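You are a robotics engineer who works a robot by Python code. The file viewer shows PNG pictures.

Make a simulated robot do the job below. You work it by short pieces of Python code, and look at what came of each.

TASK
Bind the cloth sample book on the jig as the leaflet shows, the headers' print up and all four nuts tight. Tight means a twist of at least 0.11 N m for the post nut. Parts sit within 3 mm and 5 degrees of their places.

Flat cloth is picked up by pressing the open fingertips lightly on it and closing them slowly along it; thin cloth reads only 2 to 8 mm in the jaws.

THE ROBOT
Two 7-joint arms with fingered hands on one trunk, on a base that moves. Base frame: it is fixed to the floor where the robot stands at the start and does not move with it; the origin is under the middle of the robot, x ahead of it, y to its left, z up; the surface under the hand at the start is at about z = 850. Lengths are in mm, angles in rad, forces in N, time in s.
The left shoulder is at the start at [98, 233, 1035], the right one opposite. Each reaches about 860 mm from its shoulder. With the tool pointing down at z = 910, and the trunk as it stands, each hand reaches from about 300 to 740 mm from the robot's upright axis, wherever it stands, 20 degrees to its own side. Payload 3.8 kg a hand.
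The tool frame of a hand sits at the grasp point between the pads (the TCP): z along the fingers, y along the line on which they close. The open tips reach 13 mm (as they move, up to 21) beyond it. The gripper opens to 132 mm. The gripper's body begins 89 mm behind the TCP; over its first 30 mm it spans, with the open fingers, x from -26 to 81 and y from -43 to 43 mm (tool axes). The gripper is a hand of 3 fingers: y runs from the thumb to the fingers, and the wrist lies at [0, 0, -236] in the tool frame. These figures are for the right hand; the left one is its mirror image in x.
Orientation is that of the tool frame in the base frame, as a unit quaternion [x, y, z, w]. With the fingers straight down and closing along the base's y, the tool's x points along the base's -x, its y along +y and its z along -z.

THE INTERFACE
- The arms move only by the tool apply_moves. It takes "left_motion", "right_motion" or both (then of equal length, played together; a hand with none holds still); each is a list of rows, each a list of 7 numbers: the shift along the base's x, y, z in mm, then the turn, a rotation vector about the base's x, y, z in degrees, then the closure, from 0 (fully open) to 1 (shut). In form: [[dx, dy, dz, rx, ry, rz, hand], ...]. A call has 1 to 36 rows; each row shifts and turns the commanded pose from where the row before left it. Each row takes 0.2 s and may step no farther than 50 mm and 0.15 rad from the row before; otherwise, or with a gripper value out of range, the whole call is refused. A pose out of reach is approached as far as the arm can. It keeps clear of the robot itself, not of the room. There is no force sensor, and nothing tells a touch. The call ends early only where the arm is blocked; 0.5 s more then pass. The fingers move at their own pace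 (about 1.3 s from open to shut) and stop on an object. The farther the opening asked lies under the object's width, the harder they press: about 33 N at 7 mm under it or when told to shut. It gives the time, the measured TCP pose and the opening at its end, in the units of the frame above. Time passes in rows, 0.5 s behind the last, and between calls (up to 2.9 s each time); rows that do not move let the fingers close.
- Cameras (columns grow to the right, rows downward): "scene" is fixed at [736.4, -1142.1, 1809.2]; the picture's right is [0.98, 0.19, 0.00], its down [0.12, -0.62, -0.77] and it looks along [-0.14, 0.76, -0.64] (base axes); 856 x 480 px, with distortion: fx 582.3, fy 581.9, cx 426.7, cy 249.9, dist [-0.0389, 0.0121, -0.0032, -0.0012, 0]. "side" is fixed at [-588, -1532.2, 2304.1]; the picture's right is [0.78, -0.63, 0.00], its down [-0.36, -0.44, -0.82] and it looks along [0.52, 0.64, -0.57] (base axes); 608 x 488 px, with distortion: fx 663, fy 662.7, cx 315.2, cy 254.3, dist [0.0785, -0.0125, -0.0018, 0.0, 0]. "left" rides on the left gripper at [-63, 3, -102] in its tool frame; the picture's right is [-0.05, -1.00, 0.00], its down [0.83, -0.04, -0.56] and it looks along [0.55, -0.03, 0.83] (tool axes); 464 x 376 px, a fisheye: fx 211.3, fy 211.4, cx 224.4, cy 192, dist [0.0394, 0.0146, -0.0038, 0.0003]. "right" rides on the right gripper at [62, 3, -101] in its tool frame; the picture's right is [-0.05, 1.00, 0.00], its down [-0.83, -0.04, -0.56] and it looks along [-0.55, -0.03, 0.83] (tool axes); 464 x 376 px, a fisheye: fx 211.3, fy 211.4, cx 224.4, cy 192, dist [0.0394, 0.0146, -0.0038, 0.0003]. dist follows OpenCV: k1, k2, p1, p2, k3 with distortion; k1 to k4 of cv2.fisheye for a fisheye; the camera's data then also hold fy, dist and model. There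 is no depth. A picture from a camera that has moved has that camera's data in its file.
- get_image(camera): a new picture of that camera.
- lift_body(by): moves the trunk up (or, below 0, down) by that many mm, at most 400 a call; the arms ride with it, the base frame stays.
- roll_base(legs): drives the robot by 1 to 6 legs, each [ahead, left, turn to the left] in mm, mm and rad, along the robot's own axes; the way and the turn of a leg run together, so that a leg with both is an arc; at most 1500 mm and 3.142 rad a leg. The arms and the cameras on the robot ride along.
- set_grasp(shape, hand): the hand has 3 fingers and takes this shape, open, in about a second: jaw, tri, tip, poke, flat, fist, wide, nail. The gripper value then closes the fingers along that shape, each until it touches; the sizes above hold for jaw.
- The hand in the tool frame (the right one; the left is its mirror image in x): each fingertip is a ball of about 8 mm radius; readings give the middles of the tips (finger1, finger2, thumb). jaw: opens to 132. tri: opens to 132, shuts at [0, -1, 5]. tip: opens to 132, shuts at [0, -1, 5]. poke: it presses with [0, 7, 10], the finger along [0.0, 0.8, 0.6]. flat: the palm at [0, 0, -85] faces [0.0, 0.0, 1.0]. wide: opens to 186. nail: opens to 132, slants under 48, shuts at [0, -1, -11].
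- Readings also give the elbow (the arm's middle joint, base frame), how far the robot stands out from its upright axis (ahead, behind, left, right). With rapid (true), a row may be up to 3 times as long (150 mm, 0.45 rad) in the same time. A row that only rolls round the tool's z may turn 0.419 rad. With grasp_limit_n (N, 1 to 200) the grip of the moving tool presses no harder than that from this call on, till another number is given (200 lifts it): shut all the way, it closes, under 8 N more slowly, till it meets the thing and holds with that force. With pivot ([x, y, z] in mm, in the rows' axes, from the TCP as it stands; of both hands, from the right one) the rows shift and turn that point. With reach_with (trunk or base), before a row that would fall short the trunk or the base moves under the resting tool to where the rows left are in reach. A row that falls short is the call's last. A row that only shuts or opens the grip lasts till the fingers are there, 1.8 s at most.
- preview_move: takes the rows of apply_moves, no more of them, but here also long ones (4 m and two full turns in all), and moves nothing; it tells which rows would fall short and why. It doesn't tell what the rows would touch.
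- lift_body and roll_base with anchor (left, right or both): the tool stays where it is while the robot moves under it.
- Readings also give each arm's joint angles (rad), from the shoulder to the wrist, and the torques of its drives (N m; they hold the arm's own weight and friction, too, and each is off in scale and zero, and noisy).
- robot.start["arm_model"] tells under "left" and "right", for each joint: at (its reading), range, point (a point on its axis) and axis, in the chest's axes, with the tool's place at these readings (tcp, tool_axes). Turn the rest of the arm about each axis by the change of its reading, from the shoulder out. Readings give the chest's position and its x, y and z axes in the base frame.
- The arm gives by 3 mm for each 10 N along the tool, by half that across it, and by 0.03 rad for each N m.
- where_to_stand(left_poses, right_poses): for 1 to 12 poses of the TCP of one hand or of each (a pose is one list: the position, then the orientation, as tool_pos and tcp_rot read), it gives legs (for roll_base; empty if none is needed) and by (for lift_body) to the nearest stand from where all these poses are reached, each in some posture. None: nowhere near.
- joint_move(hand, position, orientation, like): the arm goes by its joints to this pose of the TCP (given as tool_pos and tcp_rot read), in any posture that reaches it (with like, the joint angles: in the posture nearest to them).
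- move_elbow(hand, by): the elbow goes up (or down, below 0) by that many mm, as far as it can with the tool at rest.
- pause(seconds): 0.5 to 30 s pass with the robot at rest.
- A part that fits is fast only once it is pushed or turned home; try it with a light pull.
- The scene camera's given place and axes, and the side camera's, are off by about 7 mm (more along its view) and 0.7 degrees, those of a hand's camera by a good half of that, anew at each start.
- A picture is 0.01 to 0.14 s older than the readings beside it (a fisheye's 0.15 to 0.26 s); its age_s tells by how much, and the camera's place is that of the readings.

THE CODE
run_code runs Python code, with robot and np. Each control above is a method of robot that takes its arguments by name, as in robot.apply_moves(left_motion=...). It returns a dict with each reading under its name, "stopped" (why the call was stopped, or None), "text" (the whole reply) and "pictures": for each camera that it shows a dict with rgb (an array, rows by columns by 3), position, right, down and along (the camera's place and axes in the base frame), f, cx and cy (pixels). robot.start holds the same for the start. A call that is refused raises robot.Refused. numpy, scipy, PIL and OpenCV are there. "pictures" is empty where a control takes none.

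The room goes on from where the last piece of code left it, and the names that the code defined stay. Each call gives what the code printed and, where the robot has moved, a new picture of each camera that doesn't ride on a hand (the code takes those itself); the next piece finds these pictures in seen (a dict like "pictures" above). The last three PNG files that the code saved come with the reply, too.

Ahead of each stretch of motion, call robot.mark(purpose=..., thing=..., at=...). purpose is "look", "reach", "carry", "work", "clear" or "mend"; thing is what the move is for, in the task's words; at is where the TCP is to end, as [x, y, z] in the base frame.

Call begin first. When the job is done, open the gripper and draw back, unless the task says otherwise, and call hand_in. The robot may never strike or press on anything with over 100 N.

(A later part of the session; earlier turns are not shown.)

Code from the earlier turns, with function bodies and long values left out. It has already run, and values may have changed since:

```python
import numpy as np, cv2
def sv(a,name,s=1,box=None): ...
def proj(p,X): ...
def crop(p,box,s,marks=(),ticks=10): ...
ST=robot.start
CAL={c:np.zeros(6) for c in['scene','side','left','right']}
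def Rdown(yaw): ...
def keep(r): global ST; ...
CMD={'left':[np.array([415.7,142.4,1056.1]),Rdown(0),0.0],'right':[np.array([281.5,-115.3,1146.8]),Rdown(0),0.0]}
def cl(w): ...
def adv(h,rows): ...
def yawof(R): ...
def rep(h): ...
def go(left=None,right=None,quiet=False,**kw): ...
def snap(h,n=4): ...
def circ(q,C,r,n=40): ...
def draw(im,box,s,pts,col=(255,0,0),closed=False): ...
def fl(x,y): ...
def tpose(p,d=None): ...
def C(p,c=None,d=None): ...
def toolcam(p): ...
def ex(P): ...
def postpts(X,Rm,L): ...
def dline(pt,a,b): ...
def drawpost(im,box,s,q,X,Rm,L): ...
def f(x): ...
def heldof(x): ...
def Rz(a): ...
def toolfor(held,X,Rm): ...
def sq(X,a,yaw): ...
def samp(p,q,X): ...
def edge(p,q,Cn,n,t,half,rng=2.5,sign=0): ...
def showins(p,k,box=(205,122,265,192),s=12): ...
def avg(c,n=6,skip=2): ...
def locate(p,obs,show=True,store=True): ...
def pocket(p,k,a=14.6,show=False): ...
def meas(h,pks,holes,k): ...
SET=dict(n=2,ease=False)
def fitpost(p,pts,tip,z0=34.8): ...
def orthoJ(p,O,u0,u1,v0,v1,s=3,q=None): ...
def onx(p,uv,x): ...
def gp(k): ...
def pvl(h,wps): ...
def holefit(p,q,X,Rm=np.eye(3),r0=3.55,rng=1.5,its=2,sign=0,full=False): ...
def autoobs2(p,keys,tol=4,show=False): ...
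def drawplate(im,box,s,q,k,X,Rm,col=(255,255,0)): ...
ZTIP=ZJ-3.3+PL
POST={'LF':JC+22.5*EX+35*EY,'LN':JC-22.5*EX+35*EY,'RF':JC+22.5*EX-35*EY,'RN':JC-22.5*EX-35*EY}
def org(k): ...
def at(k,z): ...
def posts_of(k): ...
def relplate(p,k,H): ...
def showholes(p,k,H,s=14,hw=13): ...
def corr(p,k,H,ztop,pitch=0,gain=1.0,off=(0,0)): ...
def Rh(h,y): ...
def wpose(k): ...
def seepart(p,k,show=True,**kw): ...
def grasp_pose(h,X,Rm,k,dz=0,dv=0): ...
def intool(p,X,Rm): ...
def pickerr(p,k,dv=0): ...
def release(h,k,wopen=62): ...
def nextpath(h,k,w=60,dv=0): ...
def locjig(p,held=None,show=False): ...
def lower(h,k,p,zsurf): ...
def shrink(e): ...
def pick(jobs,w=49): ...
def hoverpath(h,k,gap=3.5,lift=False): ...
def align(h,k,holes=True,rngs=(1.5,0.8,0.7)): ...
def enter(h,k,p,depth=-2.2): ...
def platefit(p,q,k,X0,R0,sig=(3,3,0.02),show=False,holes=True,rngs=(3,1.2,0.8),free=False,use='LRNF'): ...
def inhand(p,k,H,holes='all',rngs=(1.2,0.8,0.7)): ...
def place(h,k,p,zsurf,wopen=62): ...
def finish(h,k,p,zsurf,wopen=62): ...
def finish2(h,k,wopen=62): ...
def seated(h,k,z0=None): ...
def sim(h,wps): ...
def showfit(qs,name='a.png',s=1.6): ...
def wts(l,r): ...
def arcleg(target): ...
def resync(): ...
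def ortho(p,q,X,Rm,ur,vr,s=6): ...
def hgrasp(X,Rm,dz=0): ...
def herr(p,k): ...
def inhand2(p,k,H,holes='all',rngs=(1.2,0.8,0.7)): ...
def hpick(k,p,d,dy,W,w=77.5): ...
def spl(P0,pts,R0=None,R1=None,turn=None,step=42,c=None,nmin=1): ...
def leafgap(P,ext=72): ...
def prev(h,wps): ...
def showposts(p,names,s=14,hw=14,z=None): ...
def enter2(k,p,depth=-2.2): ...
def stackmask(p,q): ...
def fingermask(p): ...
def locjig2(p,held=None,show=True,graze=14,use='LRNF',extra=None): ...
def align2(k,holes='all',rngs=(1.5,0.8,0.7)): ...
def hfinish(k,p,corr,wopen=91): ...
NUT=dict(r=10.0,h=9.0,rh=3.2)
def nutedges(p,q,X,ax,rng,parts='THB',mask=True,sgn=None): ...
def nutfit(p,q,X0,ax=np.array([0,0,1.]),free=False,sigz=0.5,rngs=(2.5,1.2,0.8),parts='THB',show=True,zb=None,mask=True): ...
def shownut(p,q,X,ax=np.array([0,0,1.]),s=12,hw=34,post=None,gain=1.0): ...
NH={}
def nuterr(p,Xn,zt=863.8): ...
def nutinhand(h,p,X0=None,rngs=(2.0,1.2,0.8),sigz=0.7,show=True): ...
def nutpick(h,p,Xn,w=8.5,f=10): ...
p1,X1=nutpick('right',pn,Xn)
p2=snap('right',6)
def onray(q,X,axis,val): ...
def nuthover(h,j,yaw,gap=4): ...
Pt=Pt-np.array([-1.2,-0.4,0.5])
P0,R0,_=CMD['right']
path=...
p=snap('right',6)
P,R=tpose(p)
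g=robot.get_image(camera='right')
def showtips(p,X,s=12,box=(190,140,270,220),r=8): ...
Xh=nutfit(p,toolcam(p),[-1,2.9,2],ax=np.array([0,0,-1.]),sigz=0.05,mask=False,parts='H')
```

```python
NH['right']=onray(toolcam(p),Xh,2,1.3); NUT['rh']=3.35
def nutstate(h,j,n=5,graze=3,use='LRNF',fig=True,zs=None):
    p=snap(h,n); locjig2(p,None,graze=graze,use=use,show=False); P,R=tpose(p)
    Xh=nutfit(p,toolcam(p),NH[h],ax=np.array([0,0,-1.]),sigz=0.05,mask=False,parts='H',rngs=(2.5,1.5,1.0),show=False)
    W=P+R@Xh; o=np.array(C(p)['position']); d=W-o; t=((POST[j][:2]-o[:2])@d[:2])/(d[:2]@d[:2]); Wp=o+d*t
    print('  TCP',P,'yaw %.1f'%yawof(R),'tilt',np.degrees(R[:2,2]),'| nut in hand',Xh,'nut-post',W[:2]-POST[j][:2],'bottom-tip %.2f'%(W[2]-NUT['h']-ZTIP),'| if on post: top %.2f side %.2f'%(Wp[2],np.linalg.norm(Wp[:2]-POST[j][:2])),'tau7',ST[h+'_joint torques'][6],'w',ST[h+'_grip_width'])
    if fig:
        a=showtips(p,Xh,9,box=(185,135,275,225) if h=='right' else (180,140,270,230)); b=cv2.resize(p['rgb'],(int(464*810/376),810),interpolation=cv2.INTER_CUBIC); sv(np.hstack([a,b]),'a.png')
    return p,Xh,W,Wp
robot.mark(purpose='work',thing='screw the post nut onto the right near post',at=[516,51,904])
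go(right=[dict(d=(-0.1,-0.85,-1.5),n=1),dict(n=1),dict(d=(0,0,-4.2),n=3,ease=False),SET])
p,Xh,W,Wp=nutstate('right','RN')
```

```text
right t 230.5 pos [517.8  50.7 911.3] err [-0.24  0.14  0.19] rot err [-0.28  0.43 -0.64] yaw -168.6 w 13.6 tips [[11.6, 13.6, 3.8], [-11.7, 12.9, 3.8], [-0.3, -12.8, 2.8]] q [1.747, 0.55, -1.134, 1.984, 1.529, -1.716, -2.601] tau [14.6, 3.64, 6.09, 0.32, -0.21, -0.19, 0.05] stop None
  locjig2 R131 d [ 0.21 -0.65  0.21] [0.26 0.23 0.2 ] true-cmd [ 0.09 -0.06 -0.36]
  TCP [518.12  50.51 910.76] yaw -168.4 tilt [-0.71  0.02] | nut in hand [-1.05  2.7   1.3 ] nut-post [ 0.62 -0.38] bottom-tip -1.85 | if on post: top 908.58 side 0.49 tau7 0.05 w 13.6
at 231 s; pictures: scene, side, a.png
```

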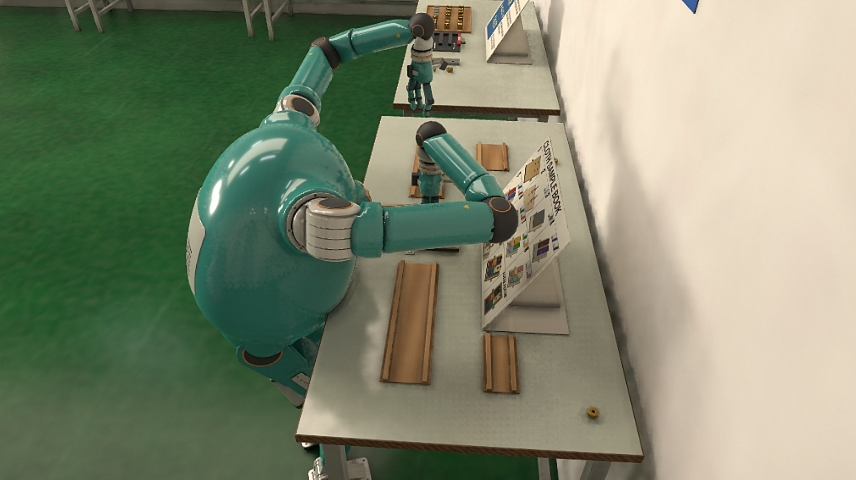

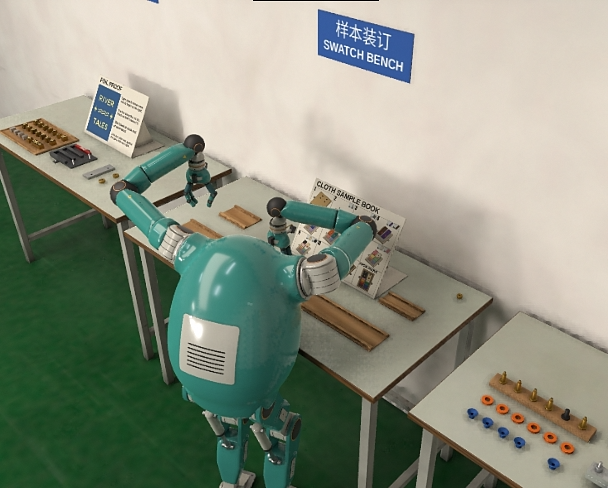

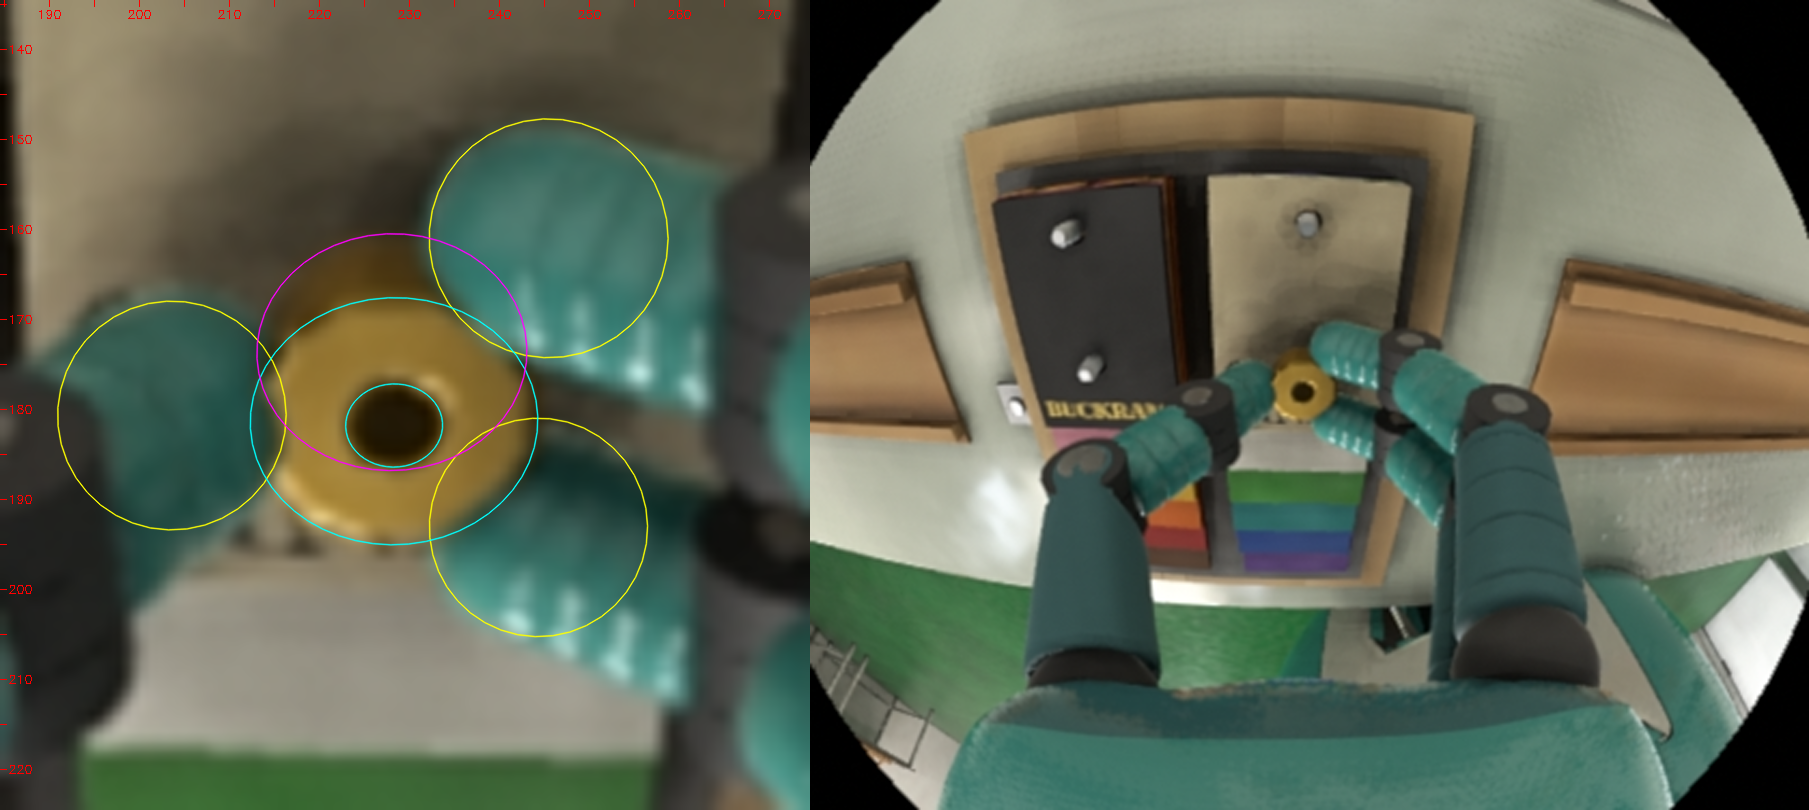

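```python
go(right=[dict(d=(-0.2,0.1,-2.5),n=2),SET])
p,Xh,W,Wp=nutstate('right','RN')
```

```text
right t 231.4 pos [516.3  50.9 909.1] err [-1.54  0.24  0.49] rot err [-0.28  0.43 -0.64] yaw -168.6 w 13.6 tips [[11.6, 13.6, 3.8], [-11.7, 12.9, 3.8], [-0.3, -12.8, 2.8]] q [1.744, 0.548, -1.138, 1.986, 1.524, -1.714, -2.599] tau [14.41, 2.62, 5.97, 0.14, -0.19, -0.14, 0.04] stop None
  locjig2 R132 d [ 0.55  0.13 -0.05] [-0.11  0.11  0.15] true-cmd [0.05 0.28 0.66]
  TCP [517.89  50.94 909.27] yaw -168.5 tilt [-0.56 -0.35] | nut in hand [-1.06  2.49  1.3 ] nut-post [0.34 0.25] bottom-tip -3.32 | if on post: top 907.38 side 0.18 tau7 0.04 w 13.6
at 231 s; pictures: scene, side, a.png
```

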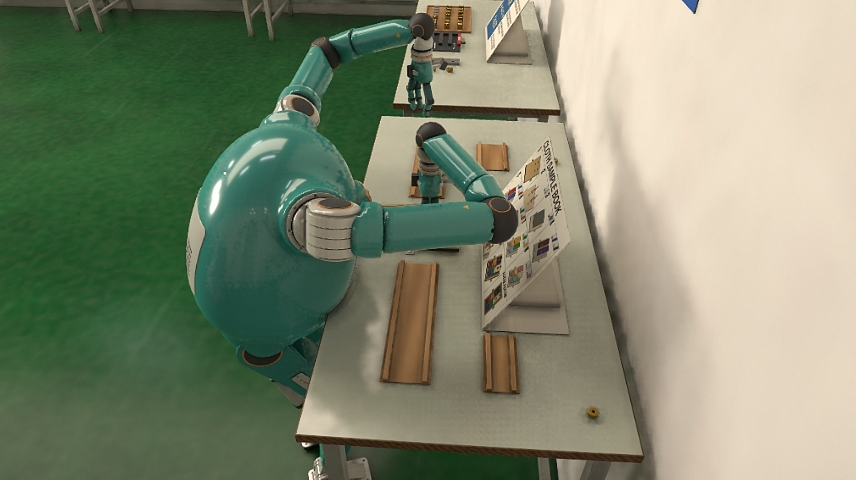

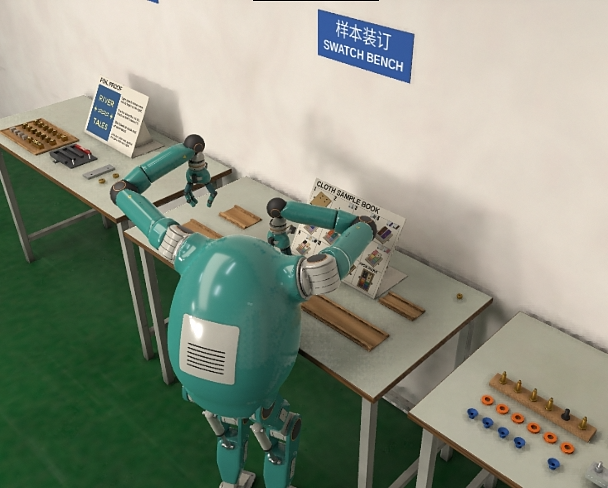

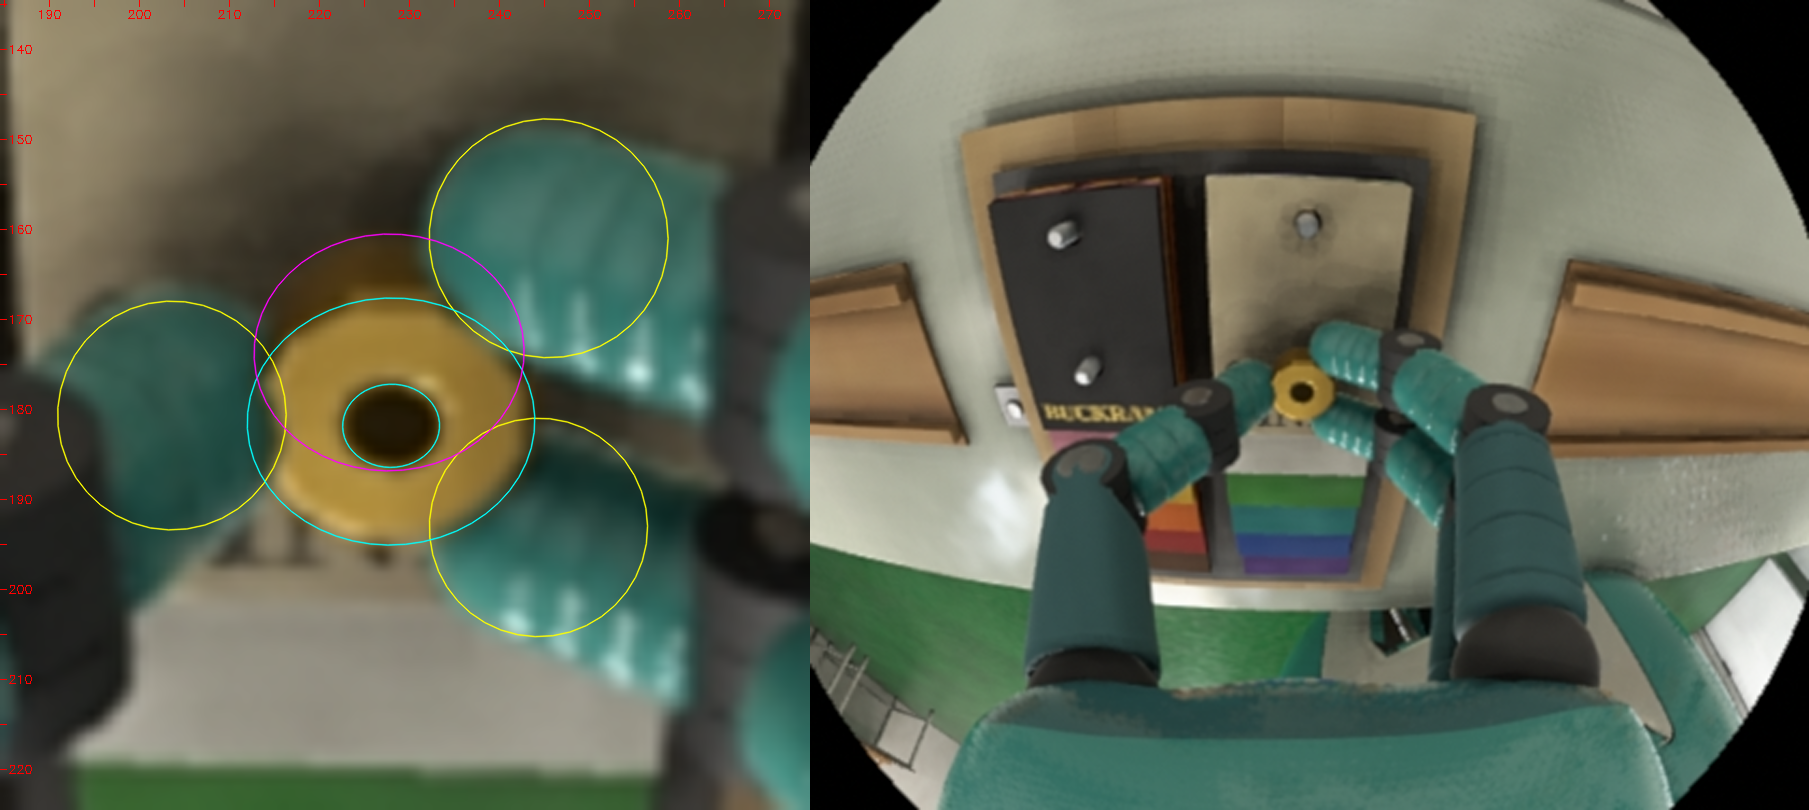

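```python
def turnrows(h,ang,piv,dz=0,c=None,amax=23,ease=True,zprof=None,piv1=None):
    P,R,c0=CMD[h]; c=c0 if c is None else c
    n=int(np.ceil(abs(ang)/amax+(1 if ease else 0)-1e-6)); w=np.ones(n)
    if ease and n>=3: w[0]=w[-1]=0.5
    s=np.cumsum(w)/w.sum(); A=P+R@np.r_[piv[:2],0]; rows=[]; Pp=P; sp=0
    for i,t in enumerate(s):
        pv_=np.array(piv[:2]) if piv1 is None else np.array(piv[:2])*(1-t)+np.array(piv1[:2])*t
        Ri=Rz(ang*t)@R; Pi=A-Ri@np.r_[pv_,0]; Pi[2]=P[2]+dz*t+(zprof(i+1,n) if zprof else 0)
        rows.append([float(x) for x in np.r_[Pi-Pp,0,0,ang*(t-sp),c]]); Pp=Pi; sp=t
    return rows
def play(h,rows,**kw):
    try: r=robot.apply_moves(**{h+'_motion':rows},**kw)
    except robot.Refused as e:
        print('refused:',e); return None
    keep(r); adv(h,rows)
    if r['stopped']: print('STOPPED',r['text'])
    return r
def hold(h,n=2): return [[0,0,0,0,0,0,float(CMD[h][2])] for _ in range(n)]
rows=turnrows('right',-315,(-0.9,2.6),dz=-1.3)+hold('right',1)
print(len(rows),np.round(rows[:3],2)); print(robot.preview_move(right_motion=rows)['text'])
r=play('right',rows)
if r is not None:
    rep('right'); p,Xh,W,Wp=nutstate('right','RN')
```

```text
16 [[  0.53  -0.12  -0.05   0.     0.   -11.25   0.94]
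 [  0.93  -0.53  -0.09   0.     0.   -22.5    0.94]
 [  0.66  -0.85  -0.09   0.     0.   -22.5    0.94]]
every row is in reach
right fingertips at the last pose, as now bent (base frame): [[532.0, 53.0, 904.0], [519.0, 33.0, 904.0], [504.0, 57.0, 905.0]]
right t 234.8 pos [514.5  49.7 907.9] err [-1.31 -0.4   0.59] rot err [-0.57  0.08 -0.28] yaw -123.3 w 13.7 tips [[11.6, 13.6, 3.8], [-11.8, 12.8, 3.8], [-0.3, -12.8, 2.8]] q [1.752, 0.546, -1.152, 1.991, 1.527, -1.709, 2.908] tau [14.66, 2.39, 5.98, 0.54, -0.2, -0.08, 0.09] stop None
  locjig2 R133 d [0.38 0.33 0.34] [-0.07  0.    0.08] true-cmd [-0.34 -0.45  0.88]
  TCP [515.47  49.66 908.19] yaw -123.2 tilt [-0.09 -0.61] | nut in hand [-1.02  2.42  1.3 ] nut-post [-0.06 -0.57] bottom-tip -4.40 | if on post: top 907.73 side 0.26 tau7 0.09 w 13.7
at 235 s; pictures: scene, side, a.png
```

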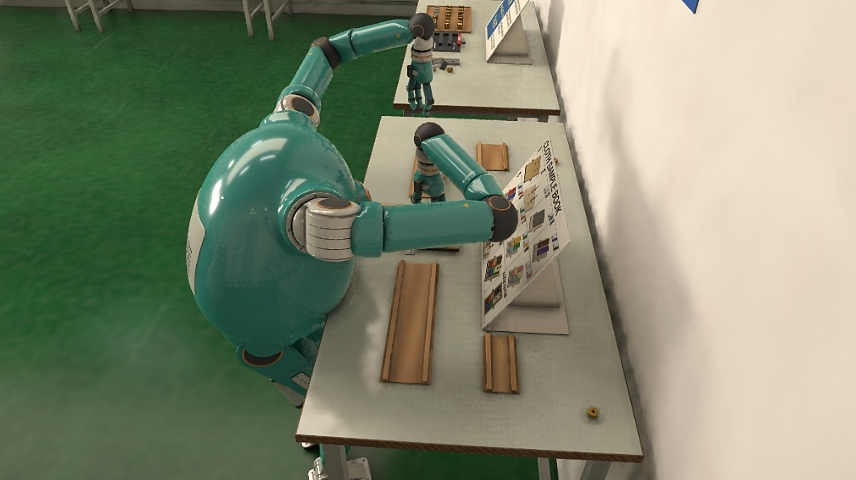

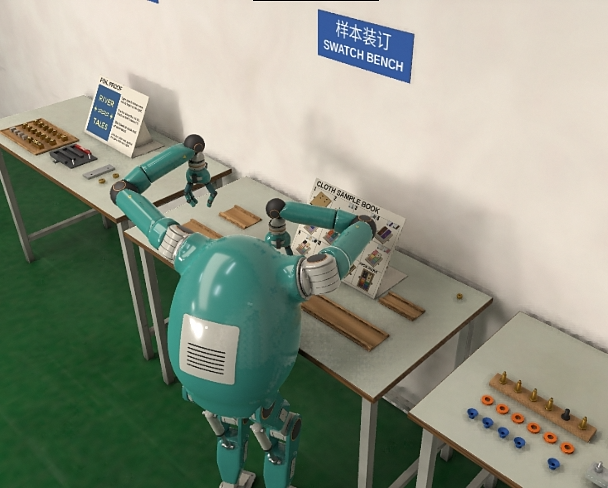

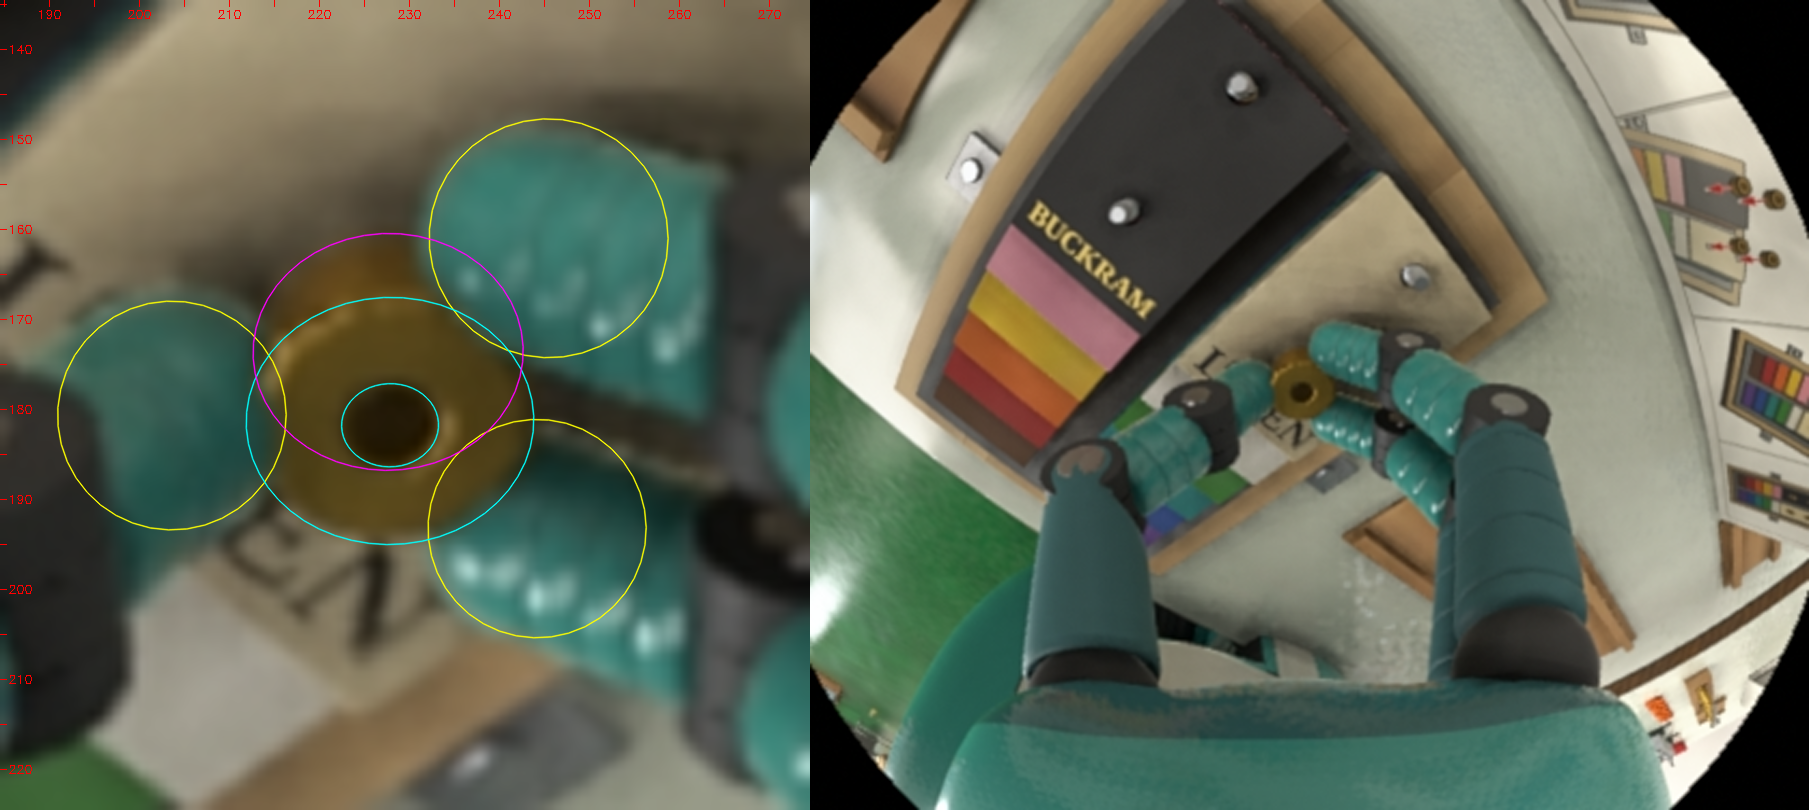

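```python
def jleft(h):
    j=ST[h+'_joint angles'][6]; s=1 if h=='right' else -1
    return np.degrees(2.9-s*j),np.degrees(2.9+s*j)   # cw, ccw room
def axis_cmd(h,piv): P,R,_=CMD[h]; return P+R@np.r_[piv[:2],0]
print(axis_cmd('right',(-0.9,2.6)),POST['RN'],jleft('right'))
ccw=jleft('right')[1]
rows=[[0,0,0,0,0,0,cl(21)]]
CMD['right'][2]=cl(21)
rows+=turnrows('right',ccw-1,(-0.9,2.6),dz=1.4,piv1=(-0.5,2.2))+hold('right',1)
r=play('right',rows); rep('right')
NH['right']=np.array([-0.5,2.2,2.0]); p,Xh,W,Wp=nutstate('right','RN')
```

```text
[517.5   47.93 907.31] [517.    48.03 864.06] (np.float64(-0.458366236104659), np.float64(332.7738874119821))
right t 239.2 pos [516.2  48.9 909.2] err [-0.68 -1.2   0.49] rot err [-0.22  0.42 -0.17] yaw -151.4 w 20.0 tips [[12.4, 18.4, 4.7], [-12.4, 18.3, 5.0], [-0.1, -20.0, 3.7]] q [1.798, 0.571, -1.201, 1.991, 1.559, -1.649, -2.889] tau [14.46, 2.88, 6.02, -0.09, -0.04, -0.06, 0.09] stop None
  locjig2 R134 d [-0.15 -0.83 -0.77] [ 0.2   0.11 -0.08] true-cmd [-0.67 -1.17  0.37]
  TCP [516.21  48.94 909.08] yaw -151.5 tilt [-0.54 -0.09] | nut in hand [-0.7   1.76  2.  ] nut-post [-0.59 -0.98] bottom-tip -4.24 | if on post: top 908.68 side 0.61 tau7 0.09 w 20.0
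at 239 s; pictures: scene, side, a.png
```

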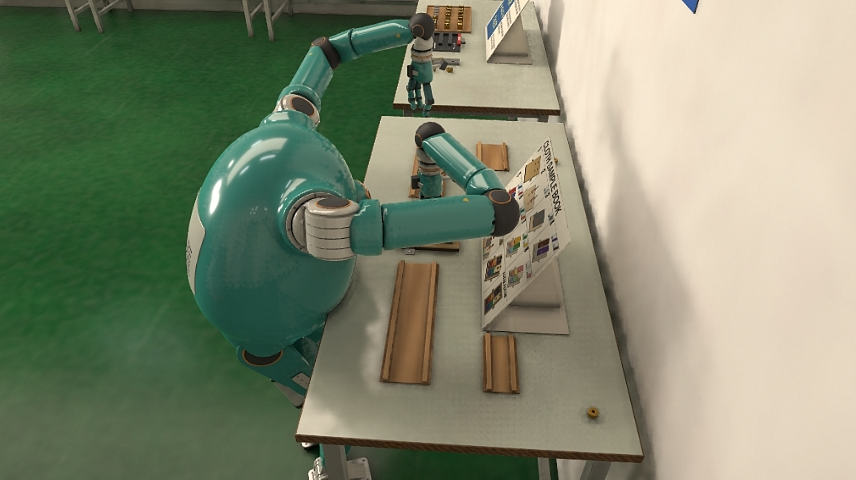

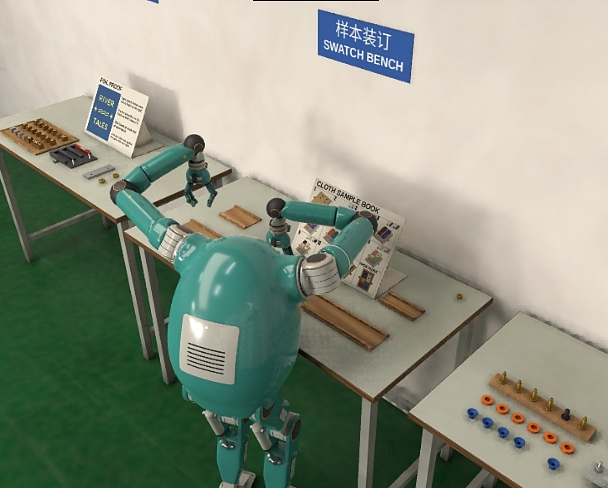

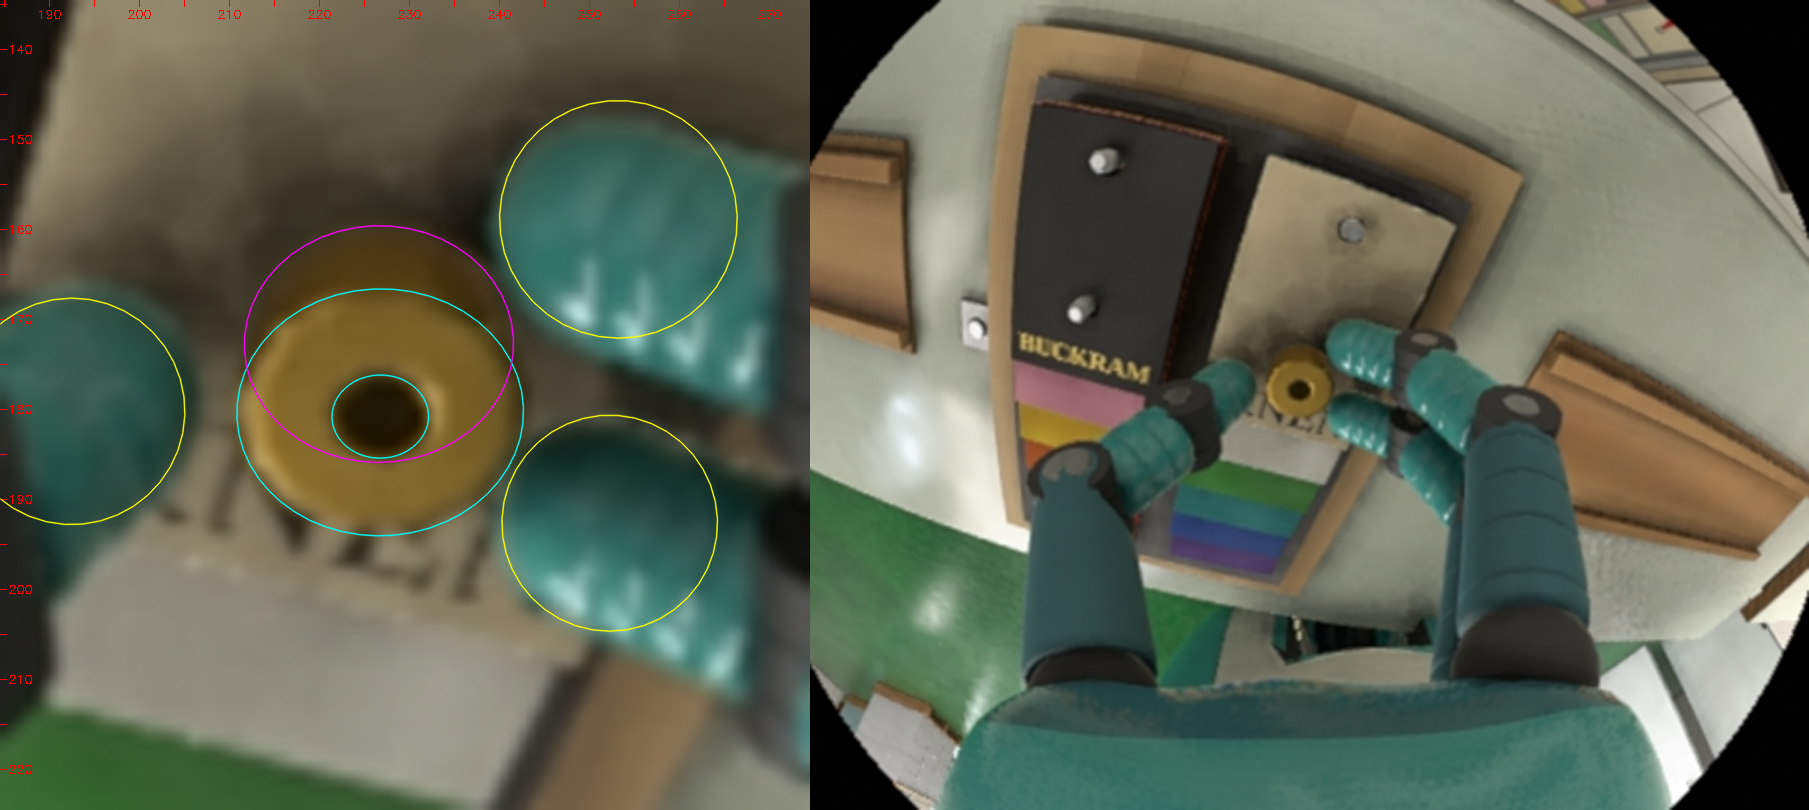

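```python
r=play('right',[[0,0,0,0,0,0,cl(8.5)]]+[[0,0,0,0,0,0,cl(8.5)]])
pA,XhA,W,Wp=nutstate('right','RN',fig=False)
cw=jleft('right')[0]
r=play('right',turnrows('right',-(cw-1),(-0.8,2.4),dz=-1.6)+hold('right',1)); rep('right')
p,Xh,W,Wp=nutstate('right','RN')
```

```text
locjig2 R135 d [0.18 0.02 0.13] [0.2  0.16 0.11] true-cmd [-0.34 -0.63  0.01]
  TCP [516.53  49.47 908.73] yaw -151.7 tilt [-0.5  -0.23] | nut in hand [-1.47  2.58  2.  ] nut-post [-0.55 -1.54] bottom-tip -4.57 | if on post: top 908.70 side 1.11 tau7 0.04 w 11.5
right t 243.9 pos [515.   50.6 907.7] err [-0.71  1.05  0.59] rot err [-0.57  0.08 -0.18] yaw -121.7 w 11.3 tips [[11.9, 13.0, 4.4], [-11.8, 13.5, 4.9], [0.8, -13.1, 2.6]] q [1.761, 0.548, -1.159, 1.99, 1.531, -1.702, 2.88] tau [14.04, 3.62, 5.97, 0.4, -0.22, -0.18, 0.01] stop None
  locjig2 R136 d [-0.59 -0.38 -0.05] [-0.07 -0.03  1.24] true-cmd [-0.76  0.38  0.71]
  TCP [514.94  49.93 907.82] yaw -120.6 tilt [-0.   -0.65] | nut in hand [-1.64  2.98  2.01] nut-post [-0.32 -1.05] bottom-tip -5.46 | if on post: top 907.59 side 0.26 tau7 0.01 w 11.3
at 244 s; pictures: scene, side, a.png
```

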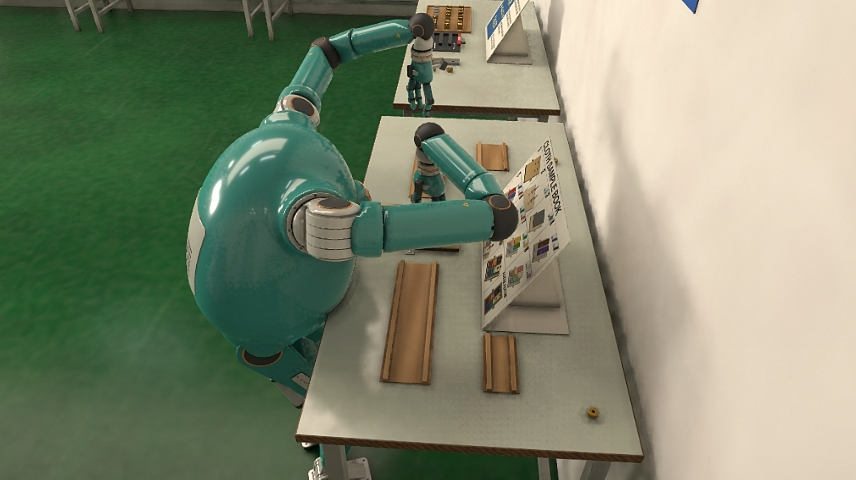

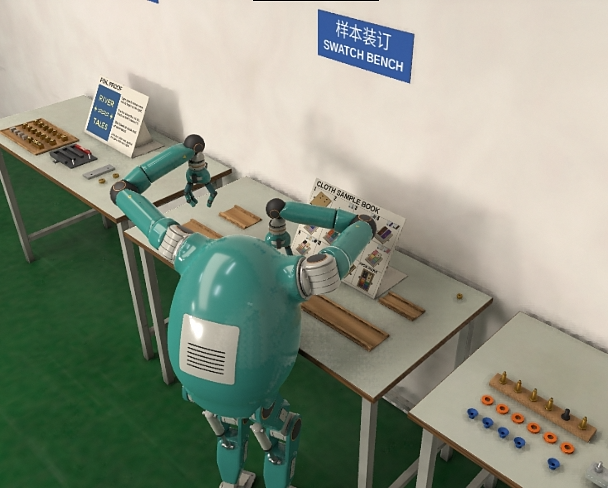

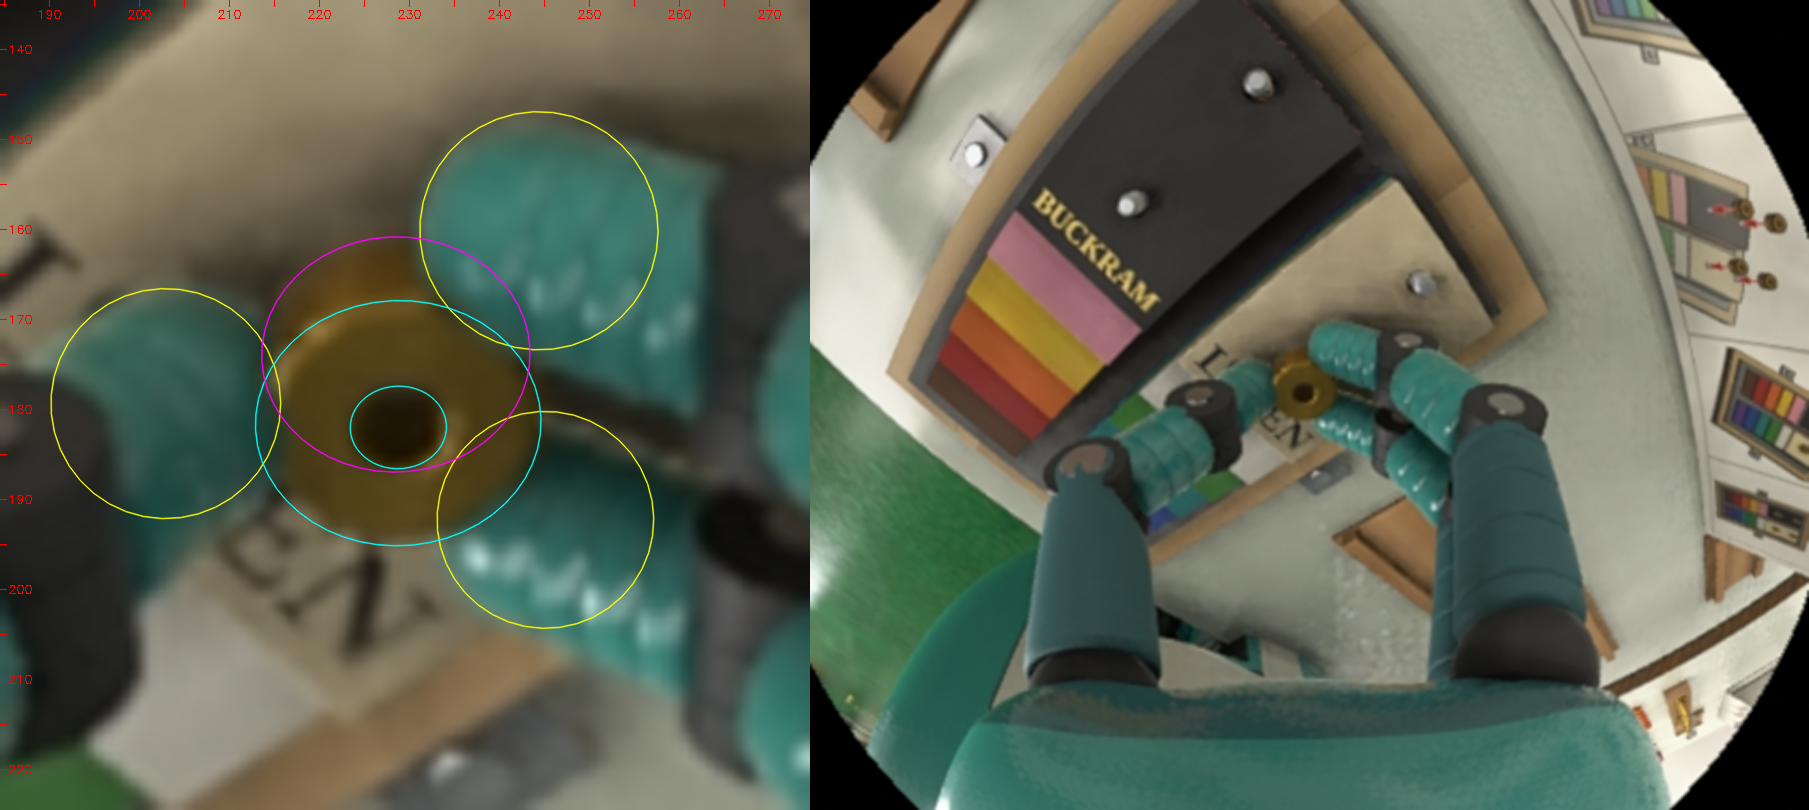

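```python
p0,Xh,W,Wp=nutstate('right','RN',fig=False)
go(right=[dict(d=(0,0,3.0),n=2),SET])
p,Xh,W,Wp=nutstate('right','RN')
```

```text
locjig2 R137 d [-0.61 -0.4  -0.02] [-0.07 -0.05  1.23] true-cmd [-0.79  0.36  0.74]
  TCP [514.92  49.91 907.85] yaw -120.6 tilt [ 0.01 -0.65] | nut in hand [-1.64  3.01  2.01] nut-post [-0.32 -1.09] bottom-tip -5.43 | if on post: top 907.67 side 0.28 tau7 0.01 w 11.3
right t 245.4 pos [514.7  48.9 910.6] err [-1.01 -0.65  0.49] rot err [-0.47  0.13 -0.02] yaw -121.6 w 10.5 tips [[11.9, 13.0, 4.4], [-11.8, 13.5, 4.9], [-0.1, -13.5, 3.6]] q [1.765, 0.548, -1.155, 1.993, 1.536, -1.703, 2.882] tau [15.92, 2.66, 7.21, 0.66, 0.07, -0.15, 0.08] stop None
  locjig2 R138 d [ 0.42  0.27 -0.55] [-0.08 -0.14  0.  ] true-cmd [-0.39  0.19 -0.62]
  TCP [515.31  49.74 909.49] yaw -121.6 tilt [ 0.04 -0.61] | nut in hand [-1.08  2.82  2.01] nut-post [ 0.15 -0.71] bottom-tip -3.80 | if on post: top 908.37 side 0.51 tau7 0.08 w 10.5
at 245 s; pictures: scene, side, a.png
```

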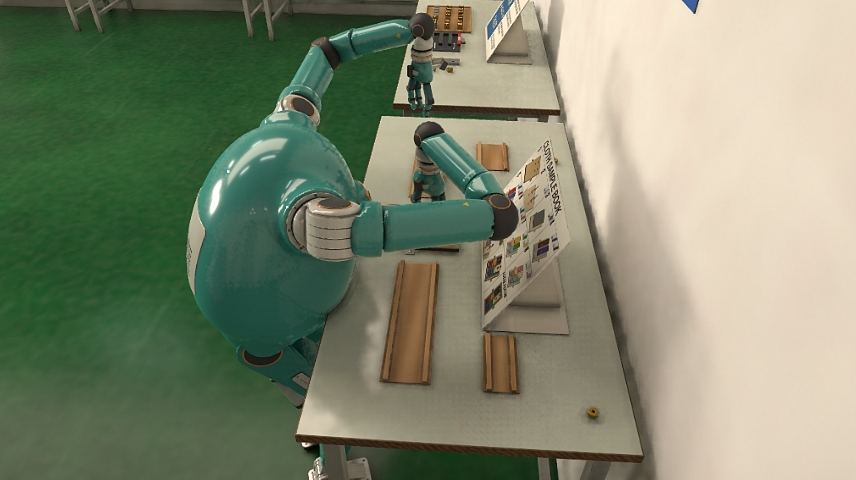

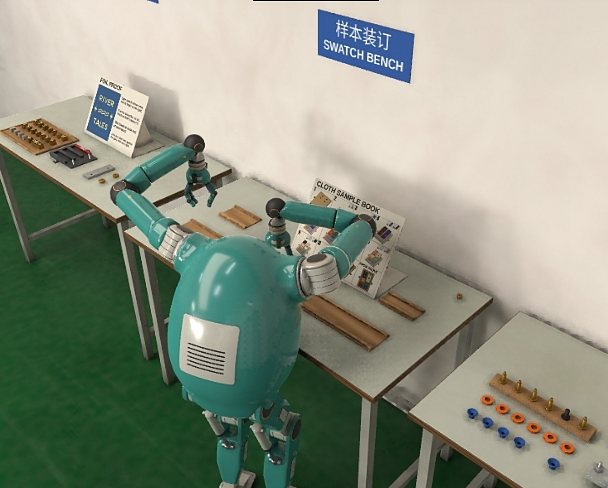

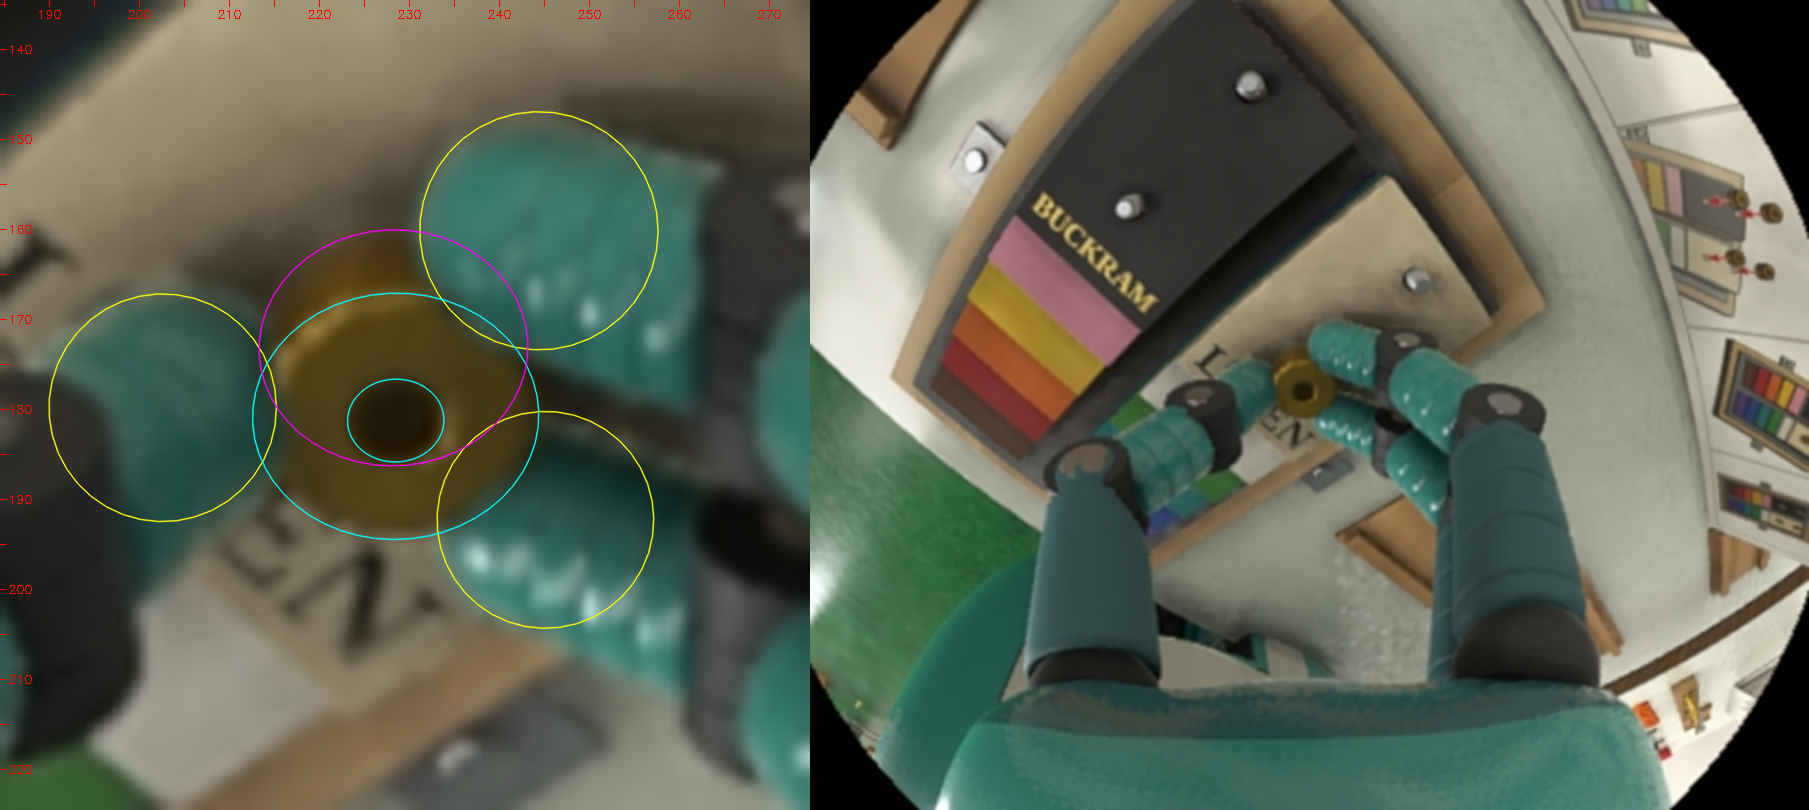

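```python
def cycle(h,A,zg,piv,drop=0.95,wo=21,wc=8.5,ang=None,lift=0,pivo=None,**kw):
    P,R,c=CMD[h]; ccw=jleft(h)[1]-1; ang=ccw if ang is None else ang; pivo=piv if pivo is None else pivo
    rows=[[0,0,0,0,0,0,float(cl(wo))]]; n=int(np.ceil(ccw/23+1-1e-6)); w=np.ones(n); w[0]=w[-1]=0.5; s=np.cumsum(w)/w.sum(); Pp=P; sp=0
    off0=P[:2]-(np.array(A[:2])-(R@np.r_[piv[:2],0])[:2])
    for i,t in enumerate(s):
        b=min(1,(i+1)/2,(n-1-i)/2); pv_=np.array(piv[:2])*(1-b)+np.array(pivo[:2])*b
        Ri=Rz(ccw*t)@R; Pi=np.r_[np.array(A[:2])-(Ri@np.r_[pv_,0])[:2]+off0*(1-t),P[2]+(zg-P[2])*t+lift*b]
        rows.append([float(x) for x in np.r_[Pi-Pp,0,0,ccw*(t-sp),cl(wo)]]); Pp=Pi; sp=t
    rows.append([0,0,0,0,0,0,float(cl(wc))])
    save=CMD[h]; CMD[h]=[Pp,Ri,cl(wc)]; rows+=turnrows(h,-ang,piv,dz=-drop); rows+=hold(h,2); CMD[h]=save
    assert len(rows)<=36,len(rows)
    return play(h,rows,**kw)
A=(517.4,48.3); PIV=(-0.9,2.8); zg=908.3
for i in range(2):
    r=cycle('right',A,zg,PIV); rep('right'); p,Xh,W,Wp=nutstate('right','RN'); zg-=0.95
    if r['stopped']: break
```

```text
right t 254.2 pos [514.   51.2 908.6] err [-1.49  0.67  1.25] rot err [-0.57  0.08 -0.28] yaw -121.8 w 12.8 tips [[11.9, 11.9, 4.3], [-11.8, 13.5, 4.9], [-0.2, -13.1, 2.8]] q [1.749, 0.538, -1.145, 1.984, 1.524, -1.719, 2.878] tau [14.84, 1.82, 6.11, 0.36, -0.09, 0.33, 0.01] stop None
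  locjig2 R139 d [ 0.28 -0.55 -0.1 ] [-0.1  -0.03  0.09] true-cmd [-0.52  0.    1.24]
  TCP [514.97  50.53 908.59] yaw -121.7 tilt [-0.02 -0.69] | nut in hand [-0.82  2.45  2.01] nut-post [-0.38  0.49] bottom-tip -4.70 | if on post: top 906.26 side 0.58 tau7 0.01 w 12.8
right t 263.3 pos [513.4  49.3 908.1] err [-2.09 -1.23  1.7 ] rot err [-0.3  -0.17  0.13] yaw -121.4 w 12.1 tips [[12.0, 12.8, 4.0], [-11.8, 13.5, 4.9], [-0.2, -13.1, 2.8]] q [1.752, 0.541, -1.154, 1.995, 1.52, -1.71, 2.883] tau [13.93, 2.44, 5.75, 0.82, 0.25, 0.19, 0.03] stop None
  locjig2 R140 d [ 0.71 -0.14 -0.01] [-0.08 -0.04 -0.08] true-cmd [-1.28 -0.38  1.3 ]
  TCP [514.2   50.15 907.7 ] yaw -121.6 tilt [ 0.18 -0.45] | nut in hand [-1.01  2.7   2.  ] nut-post [-1.01 -0.17] bottom-tip -5.60 | if on post: top 906.83 side 0.77 tau7 0.03 w 12.1
at 263 s; pictures: scene, side, a.png
```

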